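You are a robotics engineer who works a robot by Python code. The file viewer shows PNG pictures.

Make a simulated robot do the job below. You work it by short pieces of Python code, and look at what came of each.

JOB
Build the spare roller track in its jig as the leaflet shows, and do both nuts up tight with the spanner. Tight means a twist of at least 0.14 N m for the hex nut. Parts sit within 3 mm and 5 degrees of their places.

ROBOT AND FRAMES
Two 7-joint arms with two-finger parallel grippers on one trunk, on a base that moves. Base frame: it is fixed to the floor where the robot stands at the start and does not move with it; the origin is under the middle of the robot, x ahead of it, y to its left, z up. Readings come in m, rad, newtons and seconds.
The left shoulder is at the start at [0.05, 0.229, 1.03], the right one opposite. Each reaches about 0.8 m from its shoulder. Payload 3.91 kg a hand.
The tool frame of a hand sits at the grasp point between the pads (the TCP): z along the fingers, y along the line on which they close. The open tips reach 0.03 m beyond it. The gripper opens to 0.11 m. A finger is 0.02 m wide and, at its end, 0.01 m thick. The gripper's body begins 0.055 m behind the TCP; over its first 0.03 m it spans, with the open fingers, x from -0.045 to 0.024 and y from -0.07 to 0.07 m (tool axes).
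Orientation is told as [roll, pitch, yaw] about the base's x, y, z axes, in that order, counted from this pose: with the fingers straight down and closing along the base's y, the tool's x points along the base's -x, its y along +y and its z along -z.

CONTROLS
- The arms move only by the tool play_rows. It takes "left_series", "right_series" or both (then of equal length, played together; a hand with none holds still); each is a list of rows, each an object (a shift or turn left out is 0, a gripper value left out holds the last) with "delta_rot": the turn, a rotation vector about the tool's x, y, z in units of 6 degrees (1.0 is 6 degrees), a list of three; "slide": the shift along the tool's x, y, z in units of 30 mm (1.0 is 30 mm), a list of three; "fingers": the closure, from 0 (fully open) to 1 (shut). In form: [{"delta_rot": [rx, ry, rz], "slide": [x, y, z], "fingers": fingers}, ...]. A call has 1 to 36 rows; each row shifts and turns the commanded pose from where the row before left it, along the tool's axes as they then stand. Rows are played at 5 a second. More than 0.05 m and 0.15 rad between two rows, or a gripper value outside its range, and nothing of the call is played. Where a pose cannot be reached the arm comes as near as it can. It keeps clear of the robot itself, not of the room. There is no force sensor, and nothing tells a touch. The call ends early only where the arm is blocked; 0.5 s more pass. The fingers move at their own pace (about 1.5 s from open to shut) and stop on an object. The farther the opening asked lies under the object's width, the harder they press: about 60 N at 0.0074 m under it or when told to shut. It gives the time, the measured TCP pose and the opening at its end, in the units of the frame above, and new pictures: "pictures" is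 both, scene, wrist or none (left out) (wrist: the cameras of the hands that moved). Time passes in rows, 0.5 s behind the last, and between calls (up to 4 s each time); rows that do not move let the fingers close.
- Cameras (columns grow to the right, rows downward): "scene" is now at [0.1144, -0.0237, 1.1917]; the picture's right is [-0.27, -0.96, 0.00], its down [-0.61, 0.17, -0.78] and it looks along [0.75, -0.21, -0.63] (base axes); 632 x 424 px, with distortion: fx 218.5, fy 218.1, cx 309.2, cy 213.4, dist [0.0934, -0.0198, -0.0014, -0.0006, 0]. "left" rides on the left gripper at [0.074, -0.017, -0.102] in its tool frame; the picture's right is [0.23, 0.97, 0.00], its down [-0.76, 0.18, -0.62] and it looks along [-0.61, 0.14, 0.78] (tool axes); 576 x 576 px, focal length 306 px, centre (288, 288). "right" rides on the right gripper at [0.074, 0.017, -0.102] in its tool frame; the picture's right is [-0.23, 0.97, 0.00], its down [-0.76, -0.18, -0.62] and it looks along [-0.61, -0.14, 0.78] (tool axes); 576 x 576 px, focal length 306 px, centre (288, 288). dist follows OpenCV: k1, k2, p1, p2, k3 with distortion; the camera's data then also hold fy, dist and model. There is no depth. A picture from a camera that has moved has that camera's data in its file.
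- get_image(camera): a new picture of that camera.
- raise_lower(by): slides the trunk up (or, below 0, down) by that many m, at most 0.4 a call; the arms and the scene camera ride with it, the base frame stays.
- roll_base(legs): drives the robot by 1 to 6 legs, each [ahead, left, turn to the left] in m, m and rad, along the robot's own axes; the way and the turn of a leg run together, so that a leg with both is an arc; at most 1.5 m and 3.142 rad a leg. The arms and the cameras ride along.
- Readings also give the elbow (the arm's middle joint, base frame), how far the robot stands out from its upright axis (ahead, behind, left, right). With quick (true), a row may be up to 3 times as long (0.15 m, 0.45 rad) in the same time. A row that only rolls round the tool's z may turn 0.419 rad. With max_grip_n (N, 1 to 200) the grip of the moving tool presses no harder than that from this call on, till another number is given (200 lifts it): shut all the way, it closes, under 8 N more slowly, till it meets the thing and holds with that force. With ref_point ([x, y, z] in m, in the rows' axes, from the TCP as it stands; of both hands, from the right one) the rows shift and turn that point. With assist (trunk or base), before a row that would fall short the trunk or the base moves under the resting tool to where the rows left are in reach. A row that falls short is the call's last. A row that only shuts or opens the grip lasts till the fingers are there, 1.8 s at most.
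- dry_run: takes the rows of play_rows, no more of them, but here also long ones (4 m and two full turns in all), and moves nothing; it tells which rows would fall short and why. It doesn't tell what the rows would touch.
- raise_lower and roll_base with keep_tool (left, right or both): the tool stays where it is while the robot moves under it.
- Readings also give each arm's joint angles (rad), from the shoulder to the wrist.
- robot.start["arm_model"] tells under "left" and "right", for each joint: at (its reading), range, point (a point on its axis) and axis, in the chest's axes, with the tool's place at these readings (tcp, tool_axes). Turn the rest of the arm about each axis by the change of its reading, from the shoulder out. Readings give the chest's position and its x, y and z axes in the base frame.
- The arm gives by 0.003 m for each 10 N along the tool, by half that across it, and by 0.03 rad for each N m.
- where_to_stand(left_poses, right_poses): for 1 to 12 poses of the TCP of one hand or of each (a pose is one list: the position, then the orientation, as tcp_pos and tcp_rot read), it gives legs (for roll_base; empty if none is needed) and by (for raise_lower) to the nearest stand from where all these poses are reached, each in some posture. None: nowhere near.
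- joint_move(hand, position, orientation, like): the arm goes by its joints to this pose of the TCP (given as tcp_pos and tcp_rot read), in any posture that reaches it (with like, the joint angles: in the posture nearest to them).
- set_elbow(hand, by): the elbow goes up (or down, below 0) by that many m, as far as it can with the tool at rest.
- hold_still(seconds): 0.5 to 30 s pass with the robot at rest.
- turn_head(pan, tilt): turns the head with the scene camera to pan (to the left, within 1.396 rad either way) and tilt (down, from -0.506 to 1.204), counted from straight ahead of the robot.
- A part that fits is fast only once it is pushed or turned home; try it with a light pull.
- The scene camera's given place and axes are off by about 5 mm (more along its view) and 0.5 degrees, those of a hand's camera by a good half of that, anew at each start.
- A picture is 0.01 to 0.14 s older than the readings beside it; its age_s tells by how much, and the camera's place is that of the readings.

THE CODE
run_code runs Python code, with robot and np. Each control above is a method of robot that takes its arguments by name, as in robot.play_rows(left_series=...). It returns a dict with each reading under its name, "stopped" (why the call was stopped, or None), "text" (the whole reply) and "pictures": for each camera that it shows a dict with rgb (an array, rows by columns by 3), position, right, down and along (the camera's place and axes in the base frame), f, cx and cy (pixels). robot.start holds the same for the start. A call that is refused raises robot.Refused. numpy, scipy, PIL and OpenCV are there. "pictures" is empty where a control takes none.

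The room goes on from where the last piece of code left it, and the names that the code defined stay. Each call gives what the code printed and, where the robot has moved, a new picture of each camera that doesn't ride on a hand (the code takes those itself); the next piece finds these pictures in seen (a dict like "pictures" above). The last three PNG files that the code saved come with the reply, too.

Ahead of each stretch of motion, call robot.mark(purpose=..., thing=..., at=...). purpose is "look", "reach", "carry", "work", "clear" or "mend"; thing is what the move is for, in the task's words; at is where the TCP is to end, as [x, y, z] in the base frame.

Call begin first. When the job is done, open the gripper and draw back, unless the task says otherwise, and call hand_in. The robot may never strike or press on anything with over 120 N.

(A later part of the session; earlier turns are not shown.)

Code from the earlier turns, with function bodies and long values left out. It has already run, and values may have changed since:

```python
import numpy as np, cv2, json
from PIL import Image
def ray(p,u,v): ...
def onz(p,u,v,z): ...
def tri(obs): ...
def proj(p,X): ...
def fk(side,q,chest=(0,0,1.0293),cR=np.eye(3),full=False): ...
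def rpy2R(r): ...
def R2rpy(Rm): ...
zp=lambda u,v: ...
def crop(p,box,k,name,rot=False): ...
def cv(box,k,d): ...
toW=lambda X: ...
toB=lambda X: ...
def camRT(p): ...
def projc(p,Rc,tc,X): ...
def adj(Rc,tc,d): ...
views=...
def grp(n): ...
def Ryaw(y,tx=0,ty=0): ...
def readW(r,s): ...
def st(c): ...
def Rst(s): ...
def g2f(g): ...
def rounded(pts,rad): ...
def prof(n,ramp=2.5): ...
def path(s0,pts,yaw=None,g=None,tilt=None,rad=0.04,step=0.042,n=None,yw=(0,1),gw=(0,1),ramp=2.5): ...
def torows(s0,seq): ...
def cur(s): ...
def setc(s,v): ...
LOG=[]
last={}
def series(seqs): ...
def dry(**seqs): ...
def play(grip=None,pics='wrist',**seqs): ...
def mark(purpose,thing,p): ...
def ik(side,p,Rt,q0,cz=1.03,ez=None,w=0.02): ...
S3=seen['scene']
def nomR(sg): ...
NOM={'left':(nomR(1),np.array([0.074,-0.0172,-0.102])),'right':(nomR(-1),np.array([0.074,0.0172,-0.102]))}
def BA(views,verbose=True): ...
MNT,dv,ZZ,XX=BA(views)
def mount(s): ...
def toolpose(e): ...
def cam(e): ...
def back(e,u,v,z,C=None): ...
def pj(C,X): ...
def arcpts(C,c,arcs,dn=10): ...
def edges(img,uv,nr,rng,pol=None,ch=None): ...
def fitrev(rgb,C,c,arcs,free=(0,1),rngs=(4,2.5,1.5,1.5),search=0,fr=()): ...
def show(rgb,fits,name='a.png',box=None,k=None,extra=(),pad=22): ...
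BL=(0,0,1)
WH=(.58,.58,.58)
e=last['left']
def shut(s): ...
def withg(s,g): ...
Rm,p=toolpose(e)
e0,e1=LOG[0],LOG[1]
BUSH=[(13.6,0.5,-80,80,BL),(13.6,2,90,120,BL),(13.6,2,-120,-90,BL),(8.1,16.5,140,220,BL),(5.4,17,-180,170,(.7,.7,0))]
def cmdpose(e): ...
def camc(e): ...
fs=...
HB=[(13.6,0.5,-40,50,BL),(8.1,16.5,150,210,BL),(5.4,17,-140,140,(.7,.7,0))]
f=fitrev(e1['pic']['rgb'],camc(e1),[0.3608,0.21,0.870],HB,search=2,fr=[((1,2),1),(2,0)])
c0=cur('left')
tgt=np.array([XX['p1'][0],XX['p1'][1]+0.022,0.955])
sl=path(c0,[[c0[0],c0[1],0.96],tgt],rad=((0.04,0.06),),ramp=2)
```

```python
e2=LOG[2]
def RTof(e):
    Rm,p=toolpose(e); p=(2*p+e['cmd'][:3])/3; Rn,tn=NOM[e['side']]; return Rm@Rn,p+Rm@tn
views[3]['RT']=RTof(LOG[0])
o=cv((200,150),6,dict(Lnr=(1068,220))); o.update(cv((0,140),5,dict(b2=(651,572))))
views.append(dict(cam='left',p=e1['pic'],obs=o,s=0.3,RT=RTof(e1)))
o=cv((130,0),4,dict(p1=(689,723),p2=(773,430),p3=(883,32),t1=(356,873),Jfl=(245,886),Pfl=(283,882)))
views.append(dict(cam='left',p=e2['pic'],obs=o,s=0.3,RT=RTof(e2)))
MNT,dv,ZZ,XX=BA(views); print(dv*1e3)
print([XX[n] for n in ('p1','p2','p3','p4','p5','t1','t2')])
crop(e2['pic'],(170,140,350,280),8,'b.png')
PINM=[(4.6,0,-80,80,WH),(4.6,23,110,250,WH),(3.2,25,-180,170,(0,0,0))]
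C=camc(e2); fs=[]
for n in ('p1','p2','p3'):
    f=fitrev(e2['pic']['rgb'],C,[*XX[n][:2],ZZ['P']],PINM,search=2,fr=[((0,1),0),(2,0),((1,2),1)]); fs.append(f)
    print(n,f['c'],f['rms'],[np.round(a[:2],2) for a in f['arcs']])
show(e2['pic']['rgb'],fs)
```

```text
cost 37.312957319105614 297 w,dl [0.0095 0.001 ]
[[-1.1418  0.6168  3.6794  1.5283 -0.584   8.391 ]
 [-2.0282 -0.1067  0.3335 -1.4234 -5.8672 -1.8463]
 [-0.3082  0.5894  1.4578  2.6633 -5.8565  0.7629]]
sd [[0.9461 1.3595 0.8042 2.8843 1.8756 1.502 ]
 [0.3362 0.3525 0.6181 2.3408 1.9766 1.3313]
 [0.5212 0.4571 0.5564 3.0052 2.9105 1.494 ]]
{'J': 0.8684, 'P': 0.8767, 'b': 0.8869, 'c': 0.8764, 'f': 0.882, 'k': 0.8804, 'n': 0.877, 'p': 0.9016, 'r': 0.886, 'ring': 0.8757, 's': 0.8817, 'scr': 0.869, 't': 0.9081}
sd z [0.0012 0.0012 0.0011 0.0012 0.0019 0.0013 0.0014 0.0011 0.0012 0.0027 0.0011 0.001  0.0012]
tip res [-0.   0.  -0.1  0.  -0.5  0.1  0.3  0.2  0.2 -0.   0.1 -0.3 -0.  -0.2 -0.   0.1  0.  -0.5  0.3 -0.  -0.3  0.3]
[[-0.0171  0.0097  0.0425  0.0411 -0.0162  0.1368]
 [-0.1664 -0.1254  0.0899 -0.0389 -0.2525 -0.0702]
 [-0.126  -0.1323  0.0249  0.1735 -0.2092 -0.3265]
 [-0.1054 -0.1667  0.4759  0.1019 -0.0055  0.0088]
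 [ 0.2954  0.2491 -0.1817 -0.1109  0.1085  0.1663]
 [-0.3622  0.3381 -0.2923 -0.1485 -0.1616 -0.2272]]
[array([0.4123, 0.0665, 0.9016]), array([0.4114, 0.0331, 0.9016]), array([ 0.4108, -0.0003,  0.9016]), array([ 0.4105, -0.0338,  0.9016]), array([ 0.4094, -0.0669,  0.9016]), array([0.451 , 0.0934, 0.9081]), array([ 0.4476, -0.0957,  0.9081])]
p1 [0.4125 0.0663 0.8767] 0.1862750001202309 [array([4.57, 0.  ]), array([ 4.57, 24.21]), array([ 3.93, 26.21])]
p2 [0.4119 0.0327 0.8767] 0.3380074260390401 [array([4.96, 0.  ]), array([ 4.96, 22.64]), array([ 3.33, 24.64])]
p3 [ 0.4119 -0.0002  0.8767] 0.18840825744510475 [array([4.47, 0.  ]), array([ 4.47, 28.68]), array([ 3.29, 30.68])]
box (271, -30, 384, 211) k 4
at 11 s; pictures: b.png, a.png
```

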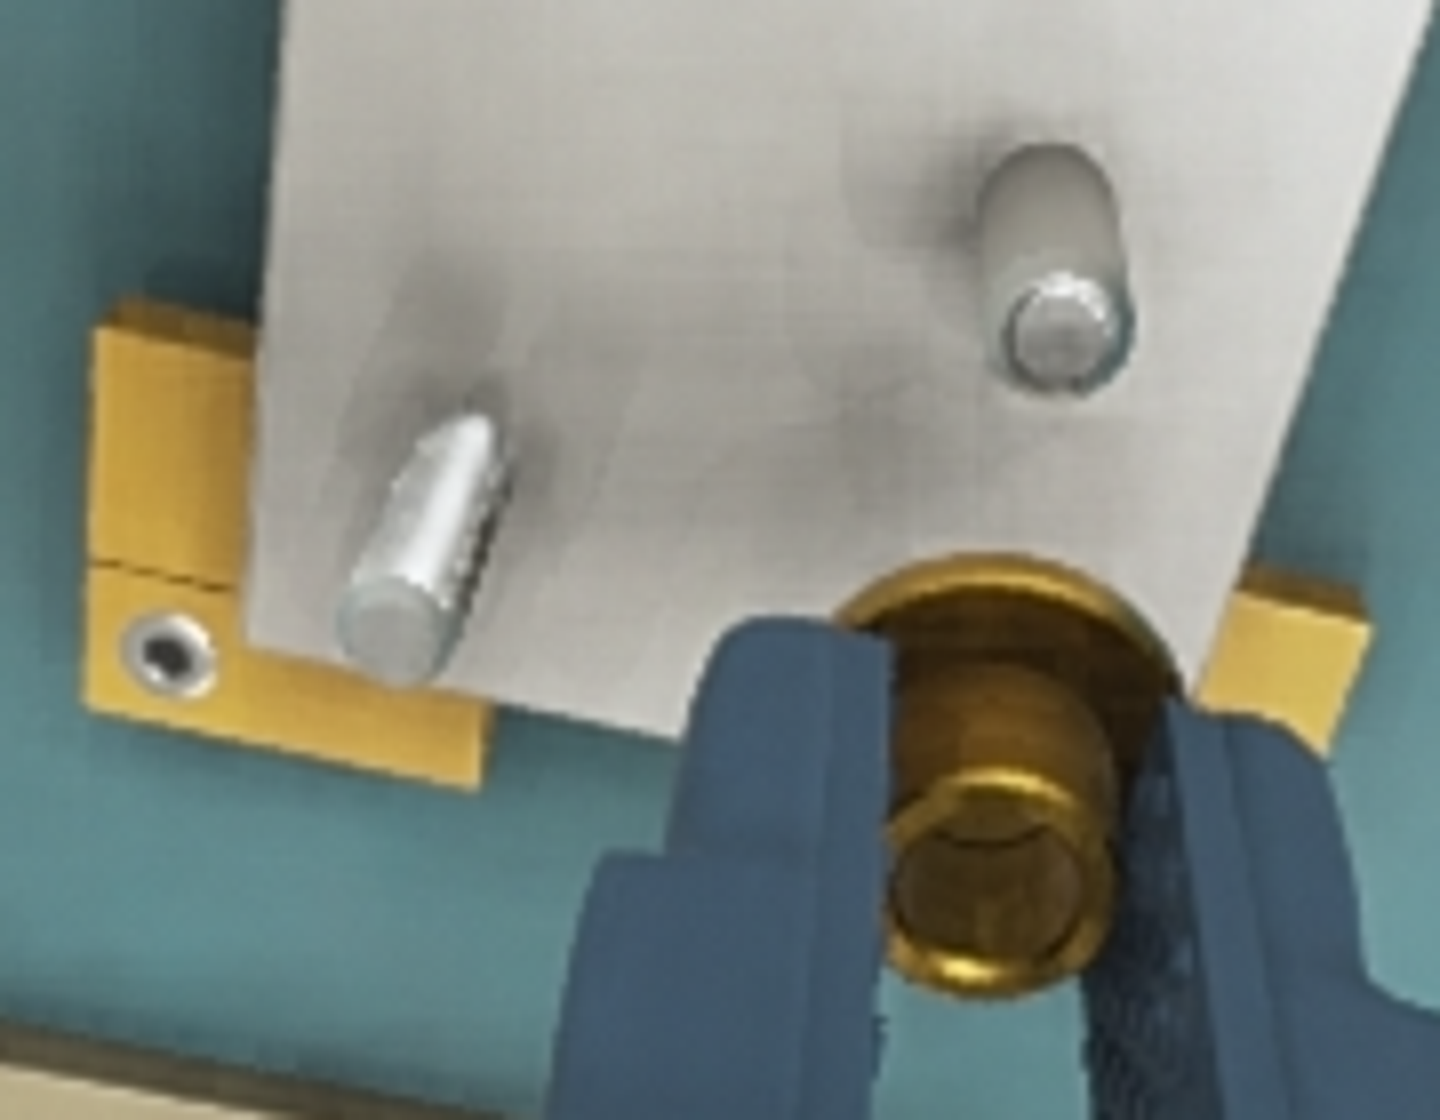

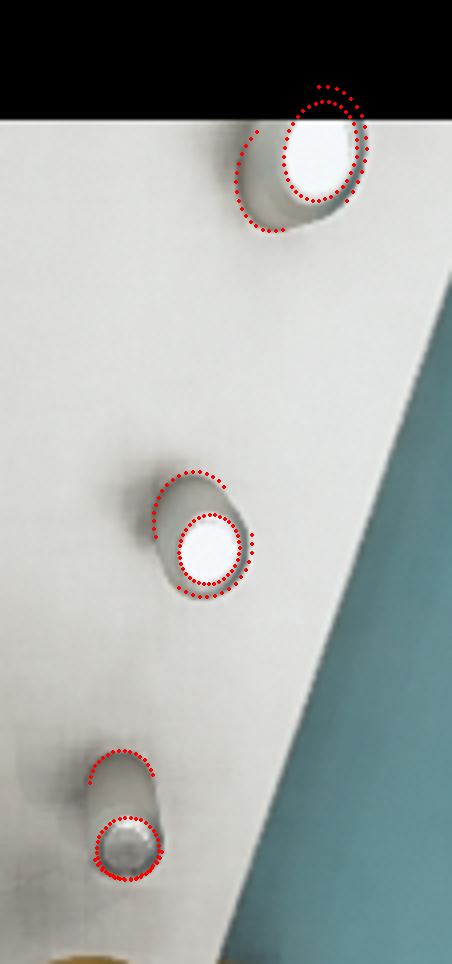

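```python
ZB=0.868; ZP=0.8767
C=camc(e2); dz=0.9075-ZB
HB=[(13.6,0.5,-40,50,BL),(8.1,17.2,150,210,BL),(5.6,17.7,-130,130,(.7,.7,0))]
f=fitrev(e2['pic']['rgb'],C,[*e2['cmd'][:2],e2['cmd'][2]-dz],HB,search=2); off=f['c']-e2['cmd'][:3]; print(off,f['rms'])
f1=fitrev(e1['pic']['rgb'],camc(e1),[*e1['cmd'][:2],e1['cmd'][2]-dz],HB,search=2); print(f1['c']-e1['cmd'][:3])
pin=back(e2,170+1064/8,140+338/8,0.9016,C); print(pin,back(e2,*o['p2'],0.9016,C),back(e2,*o['p3'],0.9016,C))
tgt=np.array([0.4125-off[0],0.0663-off[1],0.9016+0.004+dz]); print(tgt)
sl=path(cur('left'),[[tgt[0],tgt[1],0.955],tgt],rad=0.012,step=0.015,ramp=1.5)
r=play(left=sl)
crop(last['left']['pic'],(170,40,430,300),5,'a.png')
```

```text
[ 0.0003  0.0009 -0.0395] 0.20687637207443682
[ 0.0001  0.0009 -0.0395]
[0.4123 0.0667 0.9016] [0.4119 0.0326 0.9016] [ 0.4113 -0.0007  0.9016]
[0.4122 0.0654 0.9451]
#3 left t=12.2 n=2 cmd [0.4122 0.0654 0.9451] 90.0 err mm [-0.7  0.7 -0.9] mrad [ 1.  -1.  -3.8] open 0.0151 q [ 2.11  0.44 -1.88  1.8  -1.1   1.41 -0.32] chest z 1.0299 elbow [0.3  0.34 1.18]
at 12 s; pictures: scene, a.png
```

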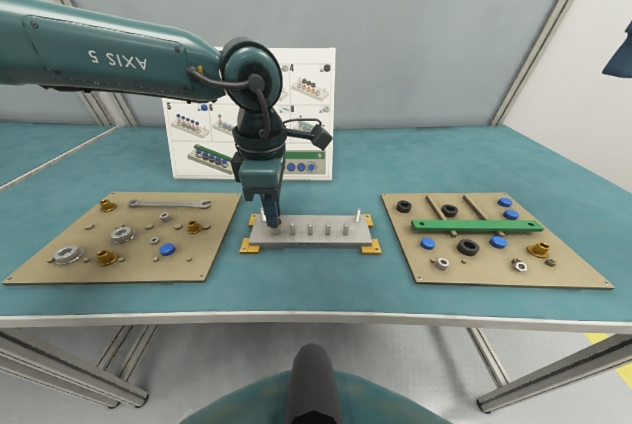

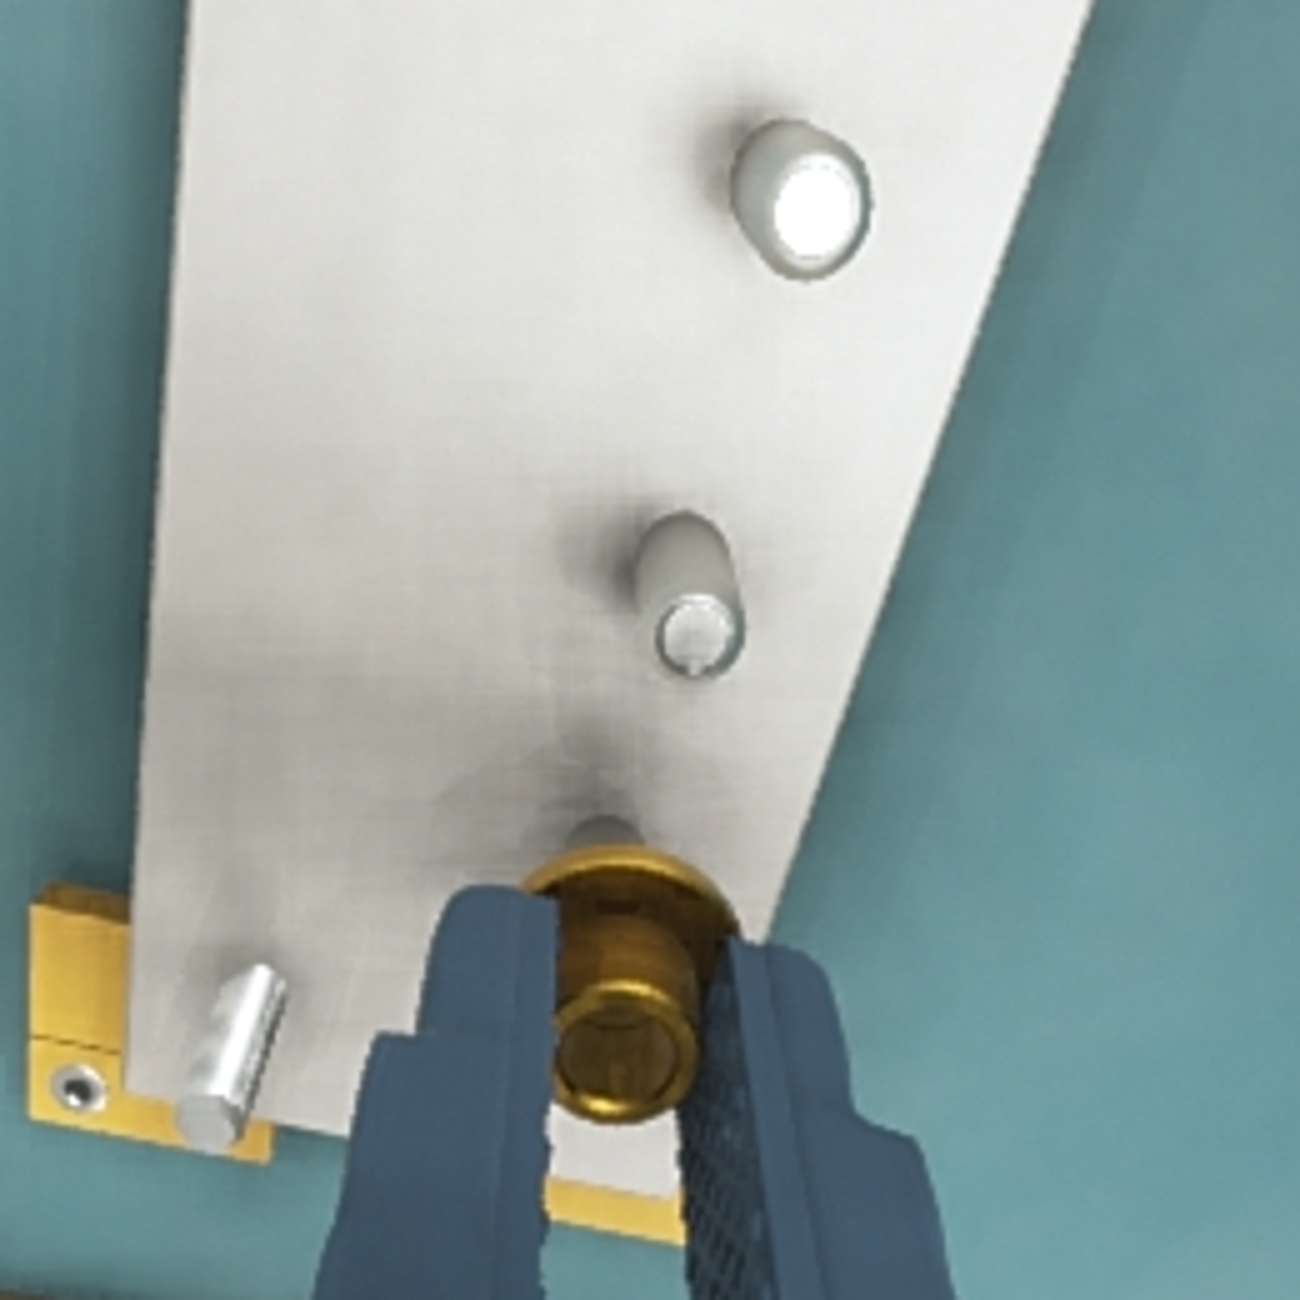

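```python
e3=LOG[3]; C=camc(e3)
o=cv((170,40),5,dict(p2=(697,634),p3=(816,211),t1=(205,1122),Jfl=(79,1088),Pfl=(124,1088)))
for n in o: print(n,back(e3,*o[n],XX[n][2],C),back(e2,*views[5]['obs'][n],XX[n][2],camc(e2)))
f=fitrev(e3['pic']['rgb'],C,[0.4125,0.0663,ZP],[(4.6,0,-50,50,WH)]); print(f['c'])
views.append(dict(cam='left',p=e3['pic'],obs=o,s=0.3,RT=RTof(e3)))
```

```text
p2 [0.4125 0.0332 0.9016] [0.4119 0.0326 0.9016]
p3 [ 0.4119 -0.0003  0.9016] [ 0.4113 -0.0007  0.9016]
t1 [0.4522 0.0936 0.9081] [0.4515 0.0928 0.9081]
Jfl [0.4757 0.1209 0.8684] [0.475  0.1203 0.8684]
Pfl [0.4678 0.1136 0.8767] [0.4672 0.1136 0.8767]
[0.4133 0.0669 0.8767]
at 12 s; pictures: none, as the robot has not moved
```

```python
tgt=np.array([0.4131-off[0],0.0669-off[1],0.9162])
sl=path(cur('left'),[[tgt[0],tgt[1],0.943],tgt],rad=0.001,step=0.008,ramp=2)
r=play(left=sl)
e=last['left']; C=camc(e)
f=fitrev(e['pic']['rgb'],C,[*e['cmd'][:2],e['cmd'][2]-dz],HB,search=2); print(f['c']-e['cmd'][:3],f['rms'])
crop(e['pic'],(150,60,410,320),5,'a.png')
```

```text
#4 left t=13.7 n=6 cmd [0.4128 0.066  0.9162] 90.0 err mm [-0.1 -0.8  1. ] mrad [ 1.  -3.  -3.8] open 0.0151 q [ 2.07  0.43 -1.91  1.83 -1.16  1.36 -0.3 ] chest z 1.03 elbow [0.31 0.34 1.16]
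[ 0.0005 -0.0007 -0.0395] 0.328946103278368
at 14 s; pictures: scene, a.png
```

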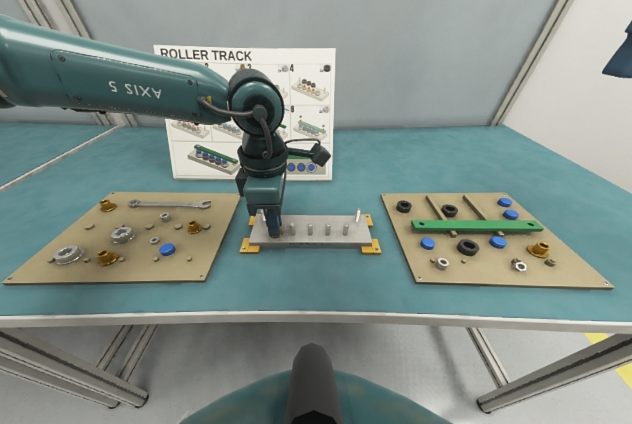

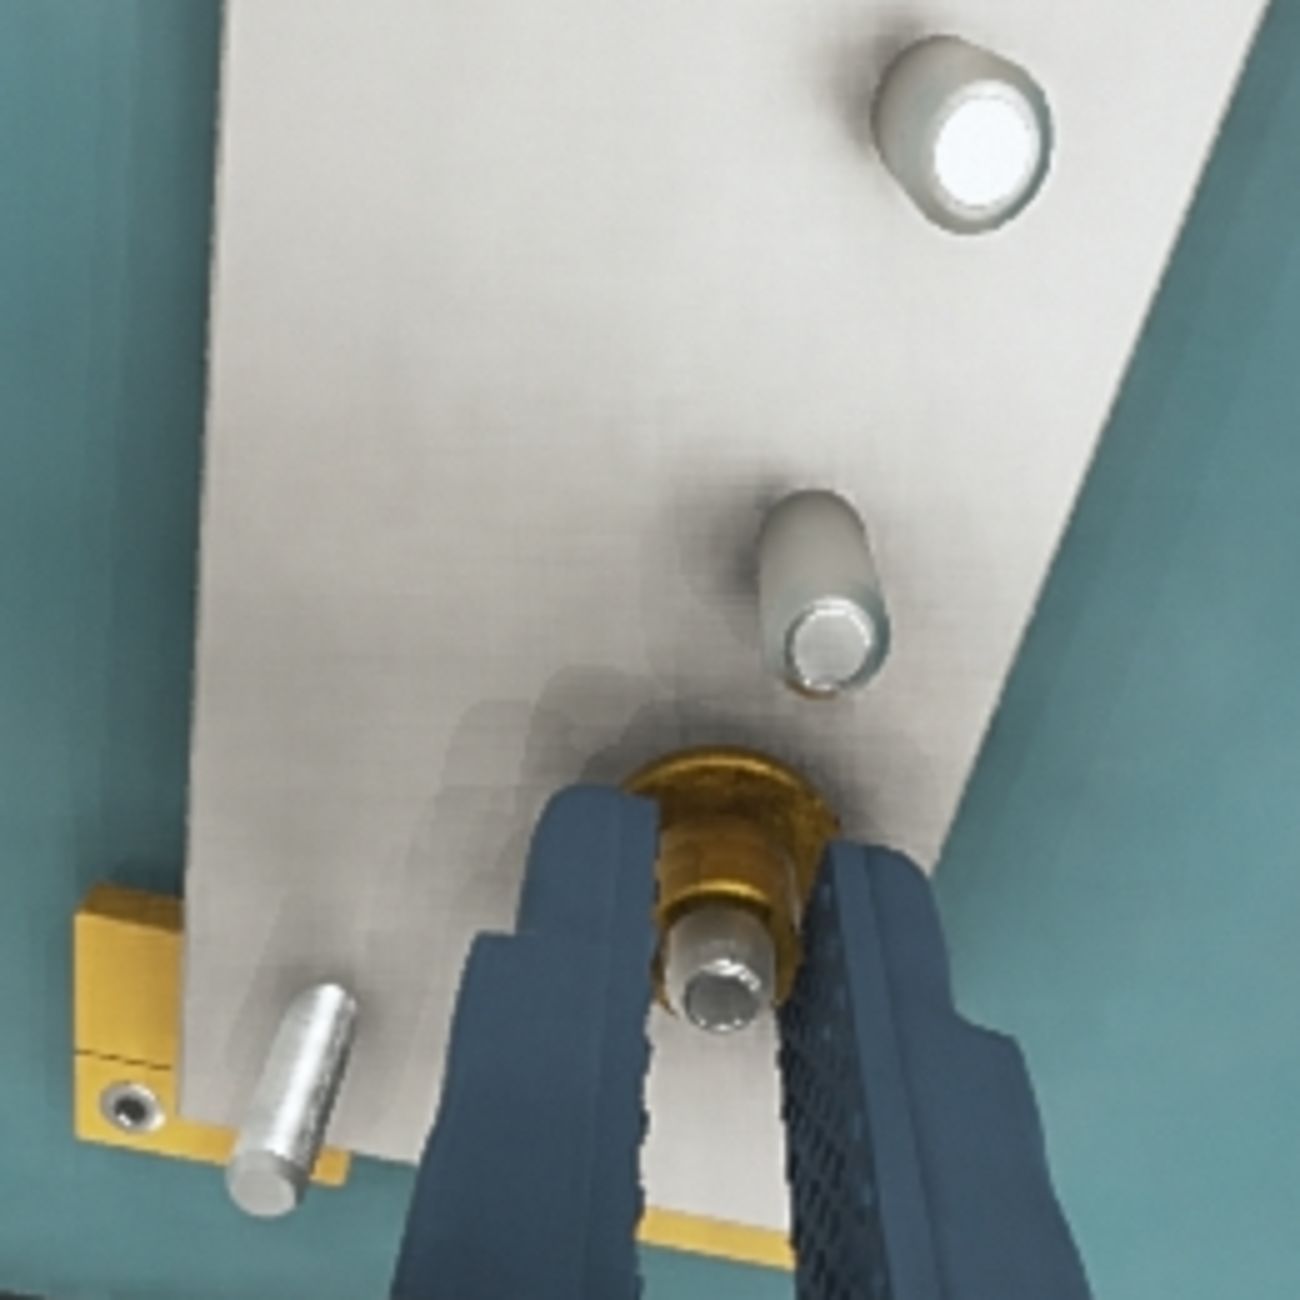

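```python
o=cv((150,60),5,dict(p1=(722,998),p2=(831,647),p3=(986,149),t1=(265,1183),Jfl=(132,1107),Pfl=(180,1113)))
views.append(dict(cam='left',p=e['pic'],obs=o,s=0.3,RT=RTof(e)))
MNT,dv,ZZ,XX=BA(views); print(dv*1e3)
print([XX[n] for n in ('p1','p2','p3','p4','p5','t1','t2')])
for e_ in LOG[2:5]: print(back(e_,*views[e_['i']+3]['obs']['p2'],ZZ['p'],camc(e_)),back(e_,*views[e_['i']+3]['obs']['t1'],ZZ['t'],camc(e_)))
c0=cur('left'); sl=withg(c0,0.028); n_up=len(sl)
mark('reach','brass bush',[0.4355,0.230,0.907])
sl+=path(sl[-1],[[c0[0],c0[1],0.965],[0.4355,0.230,0.96],[0.4355,0.230,0.94]],rad=((0.022,0.04),(0.04,0.02)),ramp=2)
print(np.array(sl)[:,:3])
```

```text
cost 46.698944238707476 331 w,dl [0.0095 0.001 ]
[[-1.2625  0.6166  3.8063  1.5647 -0.51    8.2586]
 [-1.9604 -0.1635  0.3378 -1.7895 -6.2495 -2.0541]
 [-0.4069  0.5538  1.4503  2.3992 -5.2954  0.8861]]
sd [[0.9311 1.3468 0.8022 2.8776 1.8682 1.4924]
 [0.3298 0.3447 0.6063 2.2812 1.9392 1.3048]
 [0.4815 0.4376 0.5496 2.8699 2.669  1.4632]]
{'J': 0.8684, 'P': 0.8763, 'b': 0.8869, 'c': 0.8764, 'f': 0.8819, 'k': 0.8803, 'n': 0.8769, 'p': 0.902, 'r': 0.8859, 'ring': 0.8755, 's': 0.8816, 'scr': 0.8689, 't': 0.9081}
sd z [0.001  0.0011 0.0011 0.0011 0.0018 0.0012 0.0013 0.0009 0.0011 0.0027 0.0011 0.0009 0.001 ]
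tip res [-0.   0.  -0.1  0.  -0.5  0.1  0.3  0.2  0.2 -0.   0.1 -0.3 -0.1 -0.2 -0.   0.1  0.  -0.5  0.3 -0.  -0.3  0.3]
[[-0.0187  0.0097  0.0432  0.0421 -0.0142  0.1361]
 [-0.0836 -0.1413  0.1686 -0.0013 -0.0493 -0.0956]
 [-0.1733 -0.1043  0.0185  0.1455 -0.227  -0.3261]
 [-0.134  -0.1882  0.4912  0.1218 -0.0146  0.0028]
 [ 0.2513  0.238  -0.1591 -0.1092  0.0893  0.1688]
 [-0.3891  0.3345 -0.112   0.0897 -0.0216 -0.091 ]
 [ 0.357  -0.0382 -0.1956 -0.0012  0.2156 -0.1184]
 [-0.2064  0.0691 -0.0405 -0.3214 -0.508  -0.0145]]
[array([0.4123, 0.0666, 0.902 ]), array([0.4115, 0.0332, 0.902 ]), array([ 0.4109, -0.0002,  0.902 ]), array([ 0.4105, -0.0338,  0.902 ]), array([ 0.4094, -0.0668,  0.902 ]), array([0.4509, 0.0934, 0.9081]), array([ 0.4478, -0.0955,  0.9081])]
[0.412  0.0326 0.902 ] [0.4515 0.0928 0.9081]
[0.4126 0.0331 0.902 ] [0.4522 0.0936 0.9081]
[0.4121 0.033  0.902 ] [0.4509 0.0924 0.9081]
[[0.4128 0.066  0.9162]
 [0.4128 0.066  0.9251]
 [0.4131 0.0679 0.9515]
 [0.4174 0.0992 0.9638]
 [0.4223 0.1344 0.9629]
 [0.4272 0.1696 0.9618]
 [0.432  0.2047 0.9599]
 [0.4352 0.2277 0.9485]
 [0.4355 0.23   0.94  ]]
at 14 s; pictures: none, as the robot has not moved
```

```python
ZB=0.8685; ZP=0.8765
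sl=withg(c0,0.028)
sl+=path(sl[-1],[[c0[0],c0[1],0.965],[0.4355,0.230,0.96],[0.4355,0.230,0.94]],rad=((0.022,0.04),(0.04,0.02)),ramp=2.5,step=0.036)
mark('clear','brass bush',[c0[0],c0[1],0.96])
r=play(left=sl)
BUSH=[(13.6,0.5,-70,70,BL),(8.1,17,150,210,BL),(5.5,17.5,-180,170,(.7,.7,0))]
def seepart(side,guess,model,z=None,search=4,name='a.png',**kw):
    e=last[side]; C=camc(e); f=fitrev(e['pic']['rgb'],C,[guess[0],guess[1],ZB if z is None else z],model,search=search,**kw)
    print('part',f['c'],'from cmd mm',np.round((f['c']-e['cmd'][:3])*1e3,1),'rms',round(f['rms'],2),'w',round(f['w'],2))
    if name: show(e['pic']['rgb'],[f],name,pad=70,k=5)
    return f
f=seepart('left',[0.4355,0.230],BUSH)
```

```text
#5 left t=16.5 n=10 cmd [0.4355 0.23   0.94  ] 90.0 err mm [-0.4  0.1 -1.7] mrad [ 1.  -1.  -3.8] open 0.028 q [ 2.13  0.87 -1.97  1.86 -1.22  1.52 -0.67] chest z 1.0301 elbow [0.24 0.46 1.14]
part [0.4317 0.2324 0.8685] from cmd mm [ -3.8   2.4 -71.5] rms 0.03 w 0.15
box (206, 119, 389, 306) k 5
at 17 s; pictures: scene, a.png
```

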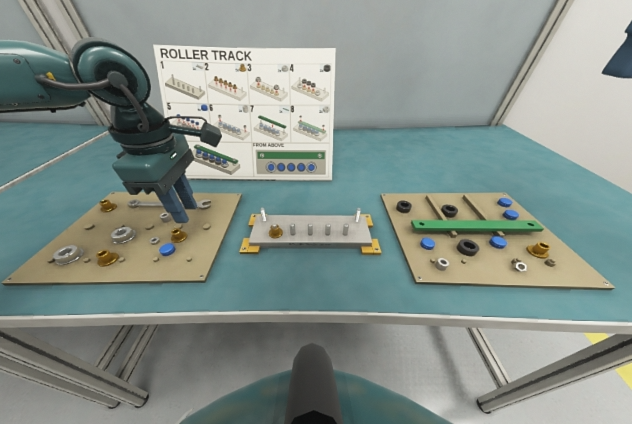

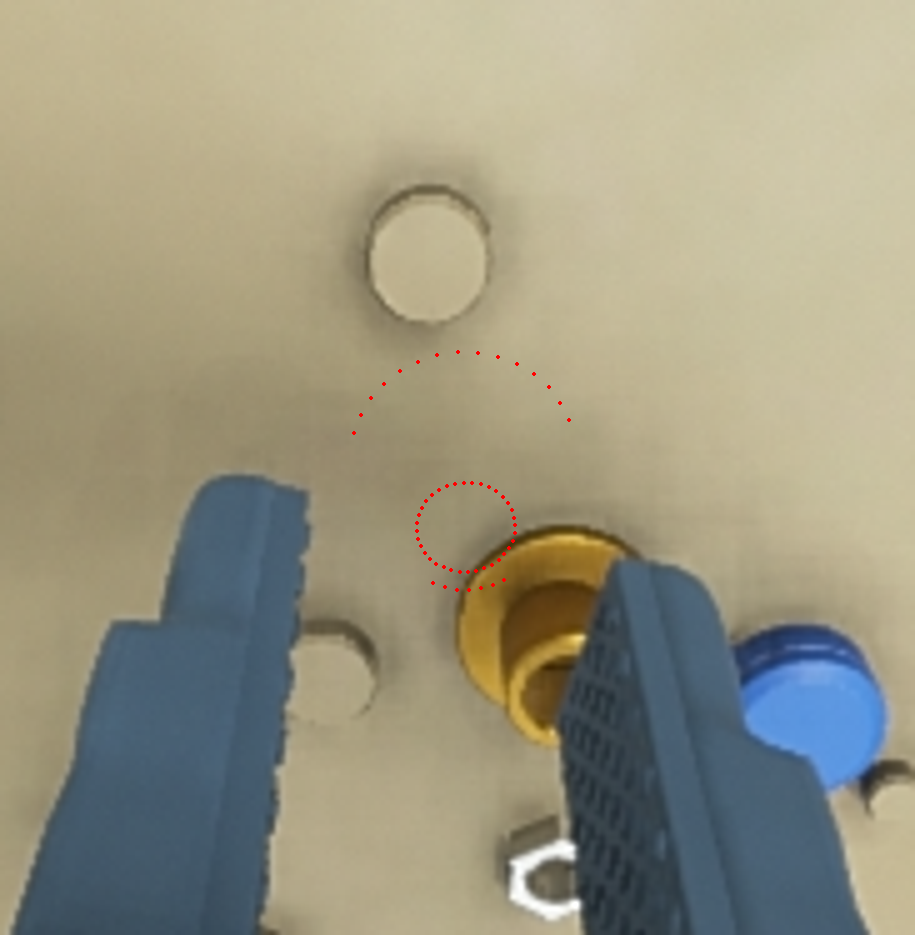

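```python
print(r['text'])
e=last['left']; print(back(e,206+567/5,119+690/5,ZB+0.0175,camc(e)))
Image.fromarray(e['pic']['rgb']).resize((1152,1152),Image.BICUBIC).save('a.png')
d=np.abs(seen['scene']['rgb'].astype(int)-S3['rgb'].astype(int)).clip(0,80)*3
Image.fromarray(np.vstack([seen['scene']['rgb'][170:300],S3['rgb'][170:300],d[170:300].astype(np.uint8)])).resize((632*2,390*2),Image.BICUBIC).save('b.png')
```

```text
t: 16.5
left_tcp_pos: [0.7368, 0.0116, 0.9383]
left_tcp_rot: [-0.001, -0.001, 1.389]
left_opening: 0.028
left_joint angles: [2.131, 0.873, -1.969, 1.861, -1.222, 1.518, -0.668]
left_elbow: [0.5824, 0.271, 1.1385]
right_tcp_pos: [0.556, -0.5216, 1.1658]
right_tcp_rot: [0.0, 0.001, -0.178]
right_opening: 0.1102
right_joint angles: [-0.136, 2.339, 0.646, 1.597, -0.75, 1.878, -2.665]
right_elbow: [0.2871, -0.5916, 1.2497]
left joints allow a turn about the tool's z of: [2.269, -3.84]
trunk travel left (down, up): [-0.25, 0.253]
robot x, y, heading: [0.267, -0.1361, -0.184]
stands out: [0.491, 0.295, 0.525, 0.517]
chest position: [0.2672, -0.1369, 1.0301]
chest axes: [[0.9842, -0.1771, 0.0], [0.1771, 0.9842, 0.0], [0.0, 0.0, 1.0]]
head pan, tilt: [0.0, 0.721]
[0.4146 0.2505 0.886 ]
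at 17 s; pictures: a.png, b.png
```

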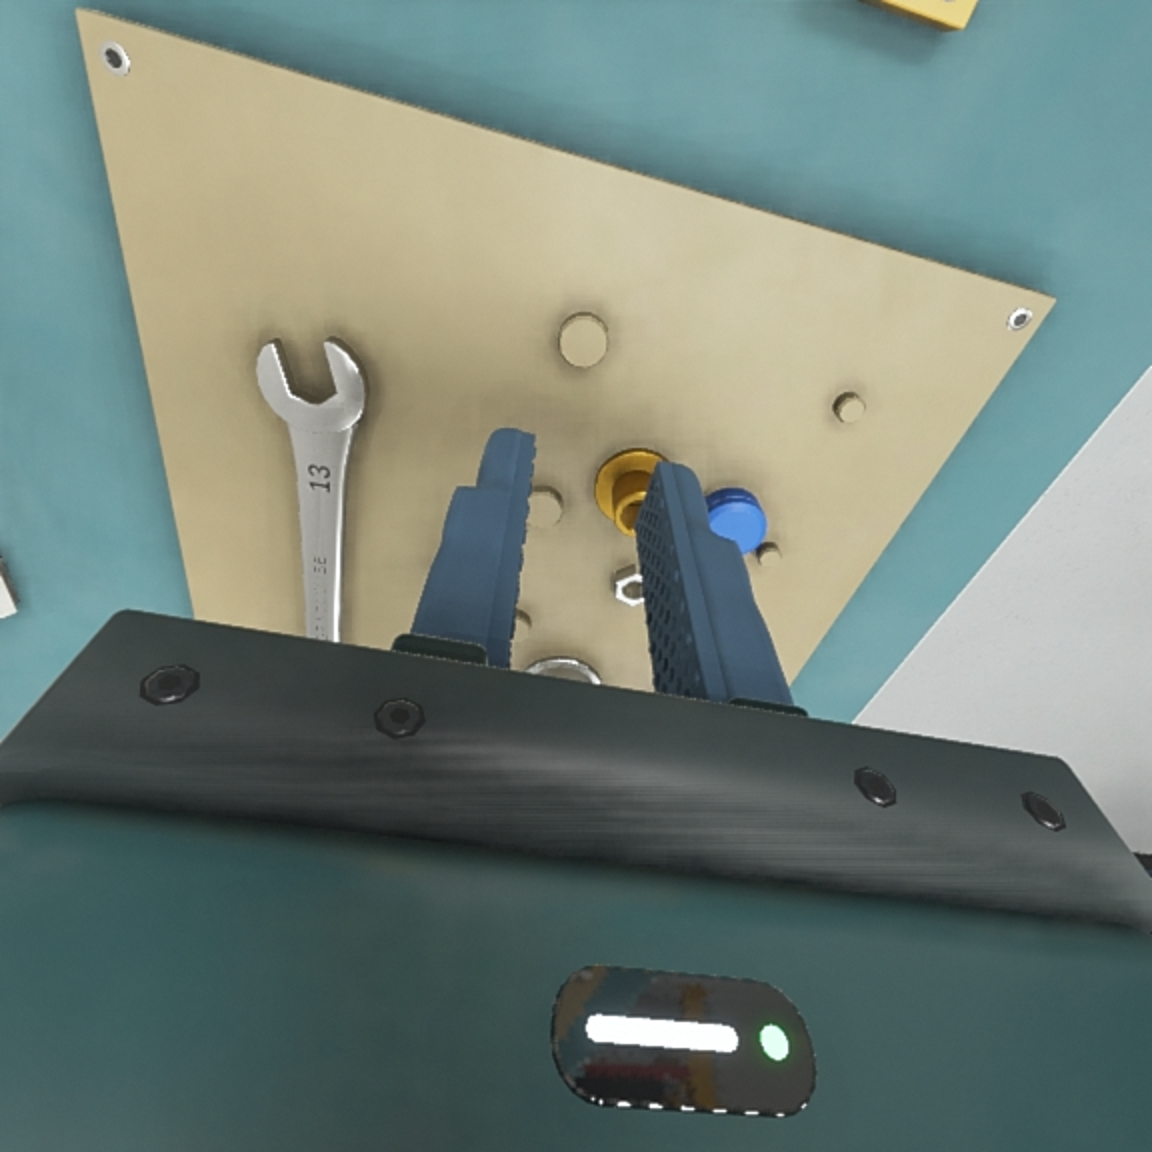

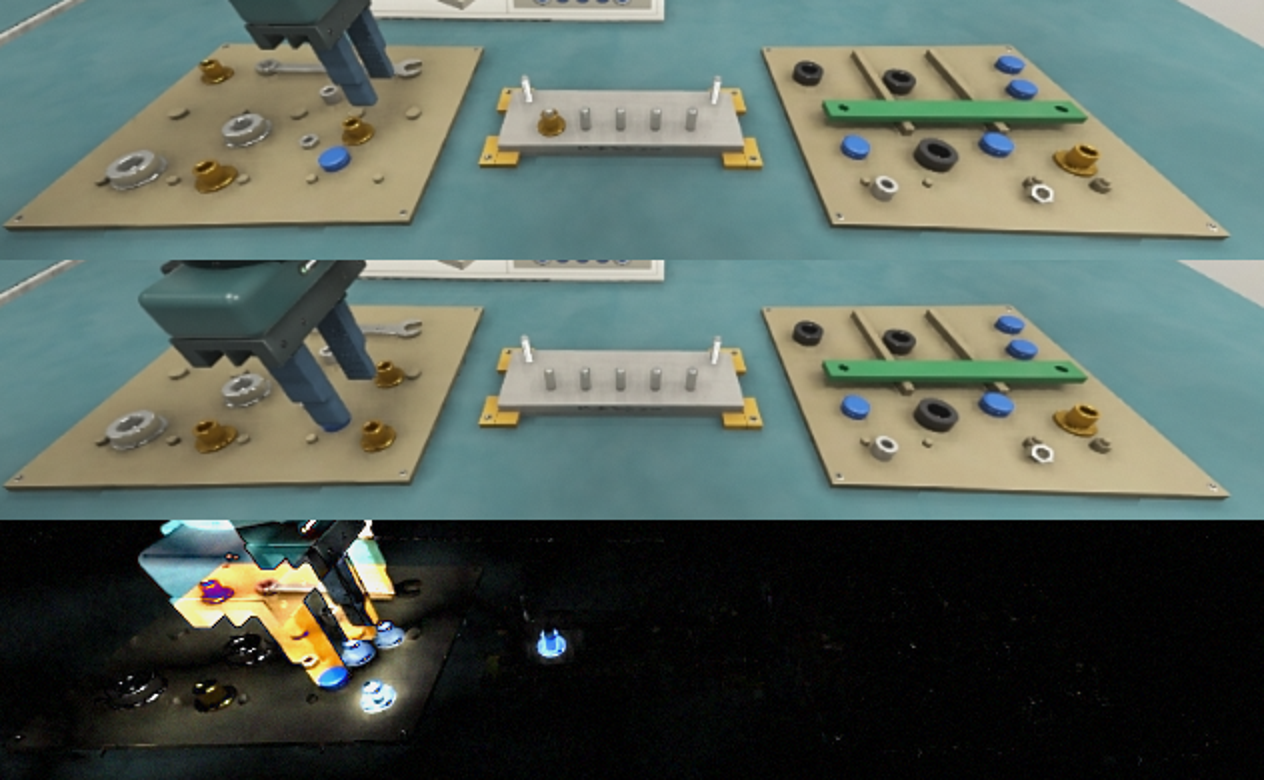

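```python
f=seepart('left',[0.4146,0.2505],[(13.6,0.5,-100,20,BL),(5.5,17.5,-150,-10,(.7,.7,0)),(8.1,17,-180,-130,BL)],search=2,name=None)
f_=seepart('left',[0.4146,0.2505],[(13.6,0.5,-20,100,BL),(5.5,17.5,10,150,(.7,.7,0)),(8.1,17,130,180,BL)],search=2,name=None)
show(e['pic']['rgb'],[f,f_],'b.png')
```

```text
part [0.4141 0.2509 0.8685] from cmd mm [-21.4  20.9 -71.5] rms 0.1 w 0.45
part [0.4144 0.2513 0.8685] from cmd mm [-21.1  21.3 -71.5] rms 0.18 w 0.91
box (274, 202, 361, 290) k 10
at 17 s; pictures: b.png
```

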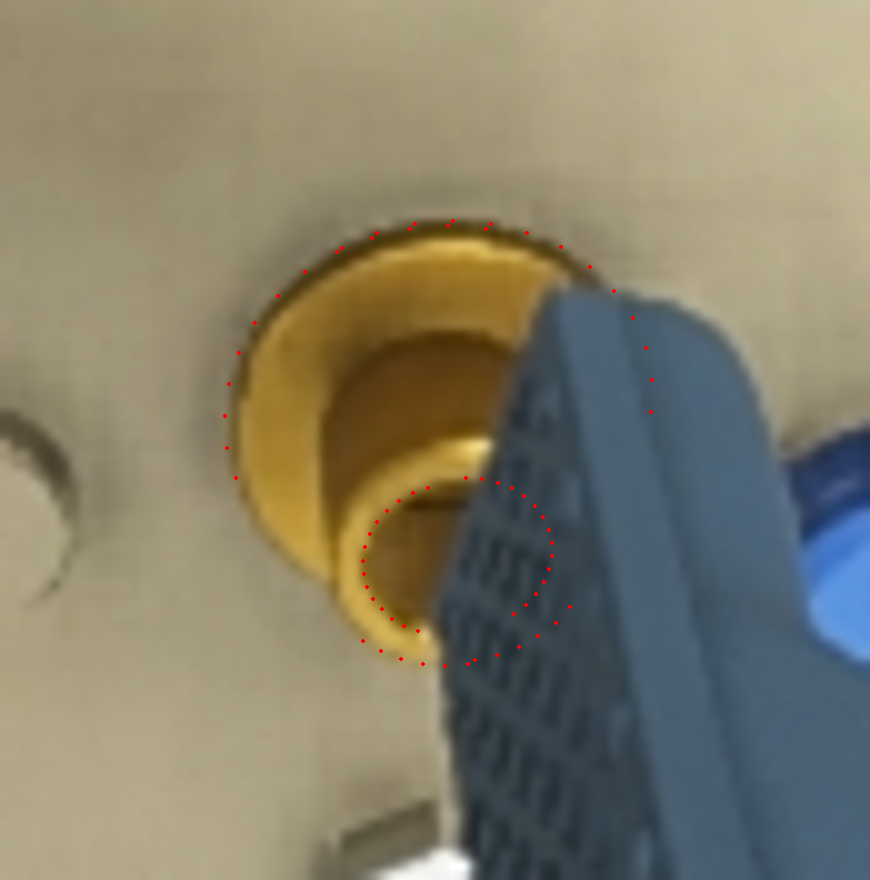

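```python
def grasp(side,xy,z,gopen,thing,grip=25,yaw=None,zc=None,step=0.02,purpose='reach'):
    c0=cur(side); tgt=np.array([xy[0],xy[1],z]); d=np.linalg.norm(tgt[:2]-c0[:2])
    pts=[tgt] if d<0.002 else [[xy[0],xy[1],zc or (c0[2]-0.008)],tgt]
    sl=path(c0,pts,g=gopen,yaw=yaw,yw=(0,.6),gw=(0,.6),step=step,ramp=2,rad=((0.02,0.008),)); sl+=shut(sl[-1])
    mark(purpose,thing,tgt); return play(grip=grip,**{side:sl})
def carry(side,tgt,thing,zs,yaw=None,mk=None,step=0.04,other=None):
    c0=cur(side); tgt=np.array(tgt)
    sl=path(c0,[[c0[0],c0[1],zs],[tgt[0],tgt[1],zs],tgt],yaw=yaw,yw=(0.1,0.9),rad=((0.6*(zs-c0[2]),0.04),(0.04,max(zs-tgt[2]-0.001,0.001))),step=step,ramp=2.5)
    mark('carry',thing,tgt if mk is None else mk); return play(**{side:sl},**(other or {}))
PINS={i:XX['p%d'%i][:2].copy() for i in range(1,6)}; ZPIN=0.902
PTOP=[(3.3,25.5,-180,170),(4.8,23.7,120,240),(4.8,0,-70,70,WH)]
def seejig(e,ids,C=None,model=PTOP):
    C=C or camc(e); fs=[]; ds=[]
    for i in ids:
        uv=pj(C,[*PINS[i],ZPIN])[0]
        if not(8<uv[1]<320 and 10<uv[0]<566): continue
        f=fitrev(e['pic']['rgb'],C,[*PINS[i],ZP],model,search=2); fs.append(f); ds.append(f['c'][:2]-PINS[i]); print(' pin',i,np.round(ds[-1]*1e3,2),round(f['rms'],2))
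    return fs,(np.mean(ds,0) if ds else None)
r=grasp('left',[0.4144,0.2512],0.908,0.024,'brass bush')
assert 0.014<last['left']['open']<0.017
dz=0.908-ZB
r=carry('left',[PINS[2][0]+0.0003,PINS[2][1]-0.0003,ZPIN+0.004+dz],'brass bush',0.965)
e=last['left']; fh=seepart('left',e['cmd'][:2],HB,z=e['cmd'][2]-dz,name=None); fs,dj=seejig(e,[3,4]); show(e['pic']['rgb'],[fh]+fs,pad=40)
```

```text
#6 left t=18.7 n=5 cmd [0.4144 0.2512 0.908 ] 90.0 err mm [-0.2  0.4  0.5] mrad [ 1.  -1.  -3.8] open 0.0145 q [ 2.13  0.97 -2.04  1.97 -1.28  1.47 -0.67] chest z 1.0292 elbow [0.21 0.48 1.12]
#7 left t=21.1 n=10 cmd [0.4118 0.0329 0.9455] 90.0 err mm [-0.   0.2 -0.3] mrad [ 1.  -1.  -3.8] open 0.0144 q [ 2.12  0.33 -1.88  1.74 -1.08  1.39 -0.29] chest z 1.0291 elbow [0.31 0.31 1.18]
part [0.4121 0.0325 0.906 ] from cmd mm [  0.3  -0.4 -39.5] rms 0.22 w 0.7
 pin 3 [ 0.81 -0.06] 0.37
 pin 4 [0.48 0.03] 0.39
box (232, 21, 386, 302) k 3
at 21 s; pictures: scene, a.png
```

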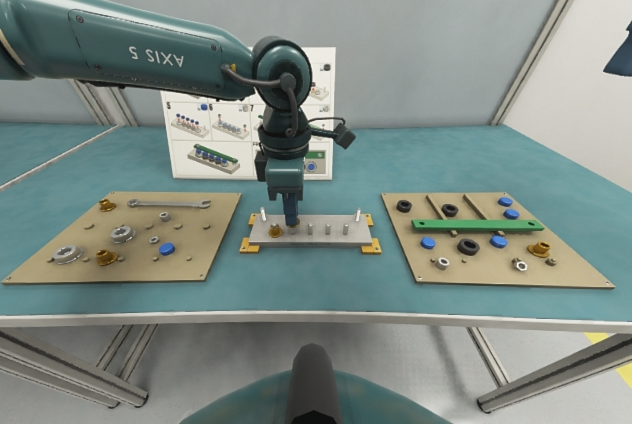

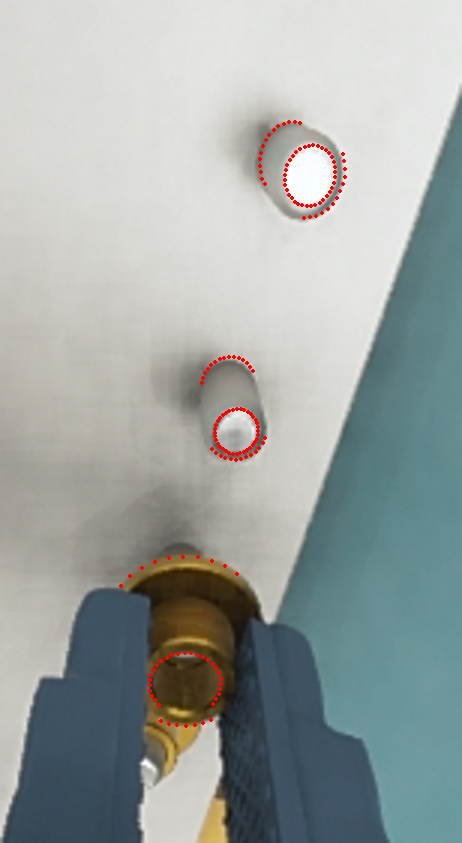

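```python
PTOP=[(3.25,25.5,-180,170),(4.65,23.9,120,240),(4.65,0,-70,70,WH)]
def insert(side,dxy,z,step=0.008,**kw):
    c0=cur(side); tgt=np.array([c0[0]+dxy[0],c0[1]+dxy[1],z])
    sl=path(c0,[[tgt[0],tgt[1],c0[2]-0.0015],tgt],rad=0.0007,step=step,ramp=2)
    return play(**{side:sl},**kw)
def leave_seq(side,gopen,tgt,zs,yaw=None,g=None,step=0.04,up=None):
    c0=cur(side); tgt=np.array(tgt); sl=withg(c0,gopen)
    sl+=path(sl[-1],[[c0[0],c0[1],zs],[tgt[0],tgt[1],max(zs-0.005,tgt[2]+0.002)],tgt],yaw=yaw,g=g,yw=(0.2,0.95),gw=(0.25,0.8),rad=((up or 0.45*(zs-c0[2]),0.04),(0.04,0.03)),step=step,ramp=2.5)
    return sl
def leave(side,gopen,tgt,zs,thing,**kw):
    sl=leave_seq(side,gopen,tgt,zs,**kw); mark('reach',thing,tgt); return play(**{side:sl})
def slipped(e0,e1,uv,rad=9):
    u,v=np.round(uv).astype(int); a=e0['pic']['rgb'][v-rad:v+rad,u-rad:u+rad].astype(np.float32); b=e1['pic']['rgb'][v-rad-6:v+rad+6,u-rad-6:u+rad+6].astype(np.float32)
    m=cv2.matchTemplate(b,a,cv2.TM_CCOEFF_NORMED); _,mx,_,l=cv2.minMaxLoc(m); return l[0]-6,l[1]-6,round(mx,2)
def flange(e,dz):
    f=fitrev(e['pic']['rgb'],camc(e),[*e['cmd'][:2],e['cmd'][2]-dz],[(13.6,0.5,-40,50,BL)],rngs=(5,3,2)); return np.round((f['c']-e['cmd'][:3])*1e3,1)
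eh=last['left']
r=insert('left',PINS[2]+dj-fh['c'][:2],ZP+dz-0.0002)
a,b=flange(eh,dz),flange(last['left'],dz); print(a,b)
crop(last['left']['pic'],(200,130,400,320),4,'b.png')
assert abs(a[1]-b[1])<0.8 and not r['stopped']
r=leave('left',0.028,[XX['b4'][0],XX['b4'][1],0.94],0.965,'brass bush')
f=seepart('left',XX['b4'],BUSH)
```

```text
#8 left t=22.5 n=6 cmd [0.4118 0.0336 0.9158] 90.0 err mm [-0.5 -0.5  1.8] mrad [ 1.  -3.  -3.8] open 0.0144 q [ 2.07  0.33 -1.91  1.77 -1.13  1.34 -0.27] chest z 1.0293 elbow [0.31 0.31 1.17]
[  0.2  -0.5 -39.5] [  0.2  -0.6 -39.5]
#9 left t=25.8 n=13 cmd [0.3645 0.3418 0.94  ] 90.0 err mm [-1.9  1.   0.9] mrad [-1.  -3.  -3.8] open 0.0287 q [ 2.26  1.32 -2.    2.06 -1.31  1.71 -0.85] chest z 1.0289 elbow [0.13 0.52 1.08]
part [0.3654 0.3425 0.8685] from cmd mm [  0.9   0.7 -71.5] rms 0.21 w 0.96
box (200, 114, 383, 302) k 5
at 26 s; pictures: scene, b.png, a.png
```

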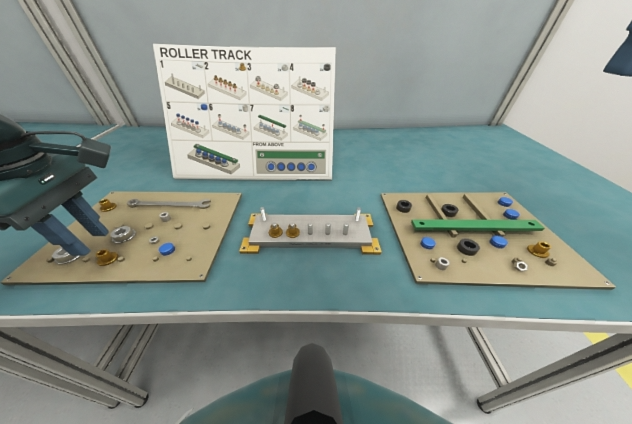

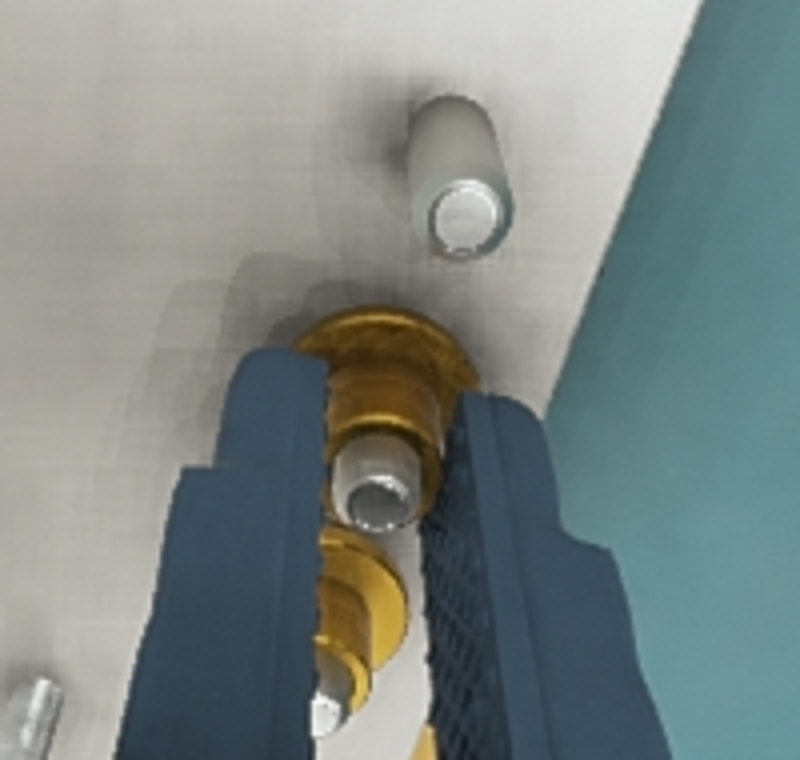

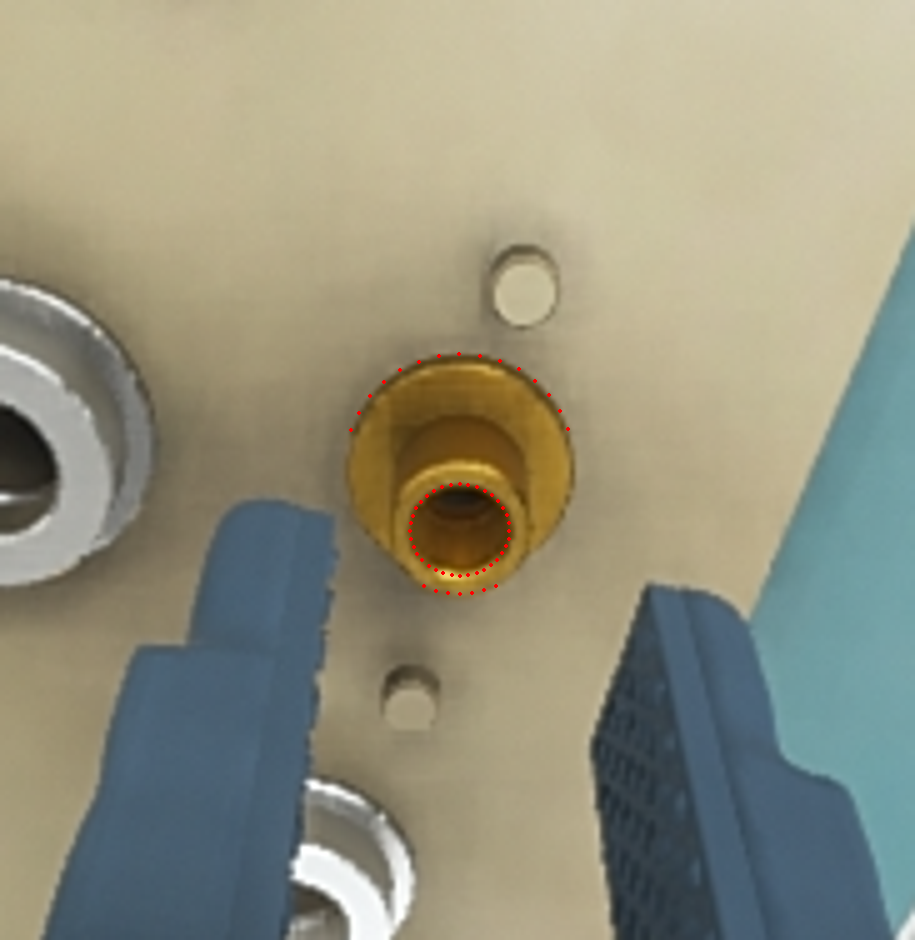

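```python
r=grasp('left',f['c'][:2],0.9072,0.025,'brass bush')
assert 0.014<last['left']['open']<0.017
dz=0.9072-ZB
r=carry('left',[PINS[3][0]+0.0004,PINS[3][1]+0.0002,ZPIN+0.004+dz],'brass bush',0.965,step=0.045)
e=last['left']; fh=seepart('left',e['cmd'][:2],HB,z=e['cmd'][2]-dz,name=None); fs,dj=seejig(e,[4,5]); show(e['pic']['rgb'],[fh]+fs,pad=40)
print('correction',(PINS[3]+dj-fh['c'][:2])*1e3)
```

```text
#10 left t=27.7 n=3 cmd [0.3654 0.3425 0.9072] 90.0 err mm [ 0.2  0.7 -0.8] mrad [ 1.  -3.  -3.8] open 0.0145 q [ 2.19  1.34 -2.03  2.09 -1.38  1.63 -0.85] chest z 1.0289 elbow [0.13 0.53 1.07]
#11 left t=30.5 n=12 cmd [ 0.4113 -0.      0.9447] 90.0 err mm [ 0.8 -2.9 -0.2] mrad [ 1.  -3.  -3.8] open 0.0145 q [ 2.1   0.22 -1.86  1.66 -1.06  1.39 -0.27] chest z 1.029 elbow [0.32 0.28 1.18]
part [0.4113 0.0029 0.906 ] from cmd mm [  0.    2.9 -38.7] rms 0.24 w 0.61
 pin 4 [-0.85  1.93] 0.41
 pin 5 [-0.3   1.73] 0.39
box (231, 26, 389, 309) k 3
correction [-0.9802 -1.2623]
at 30 s; pictures: scene, a.png
```

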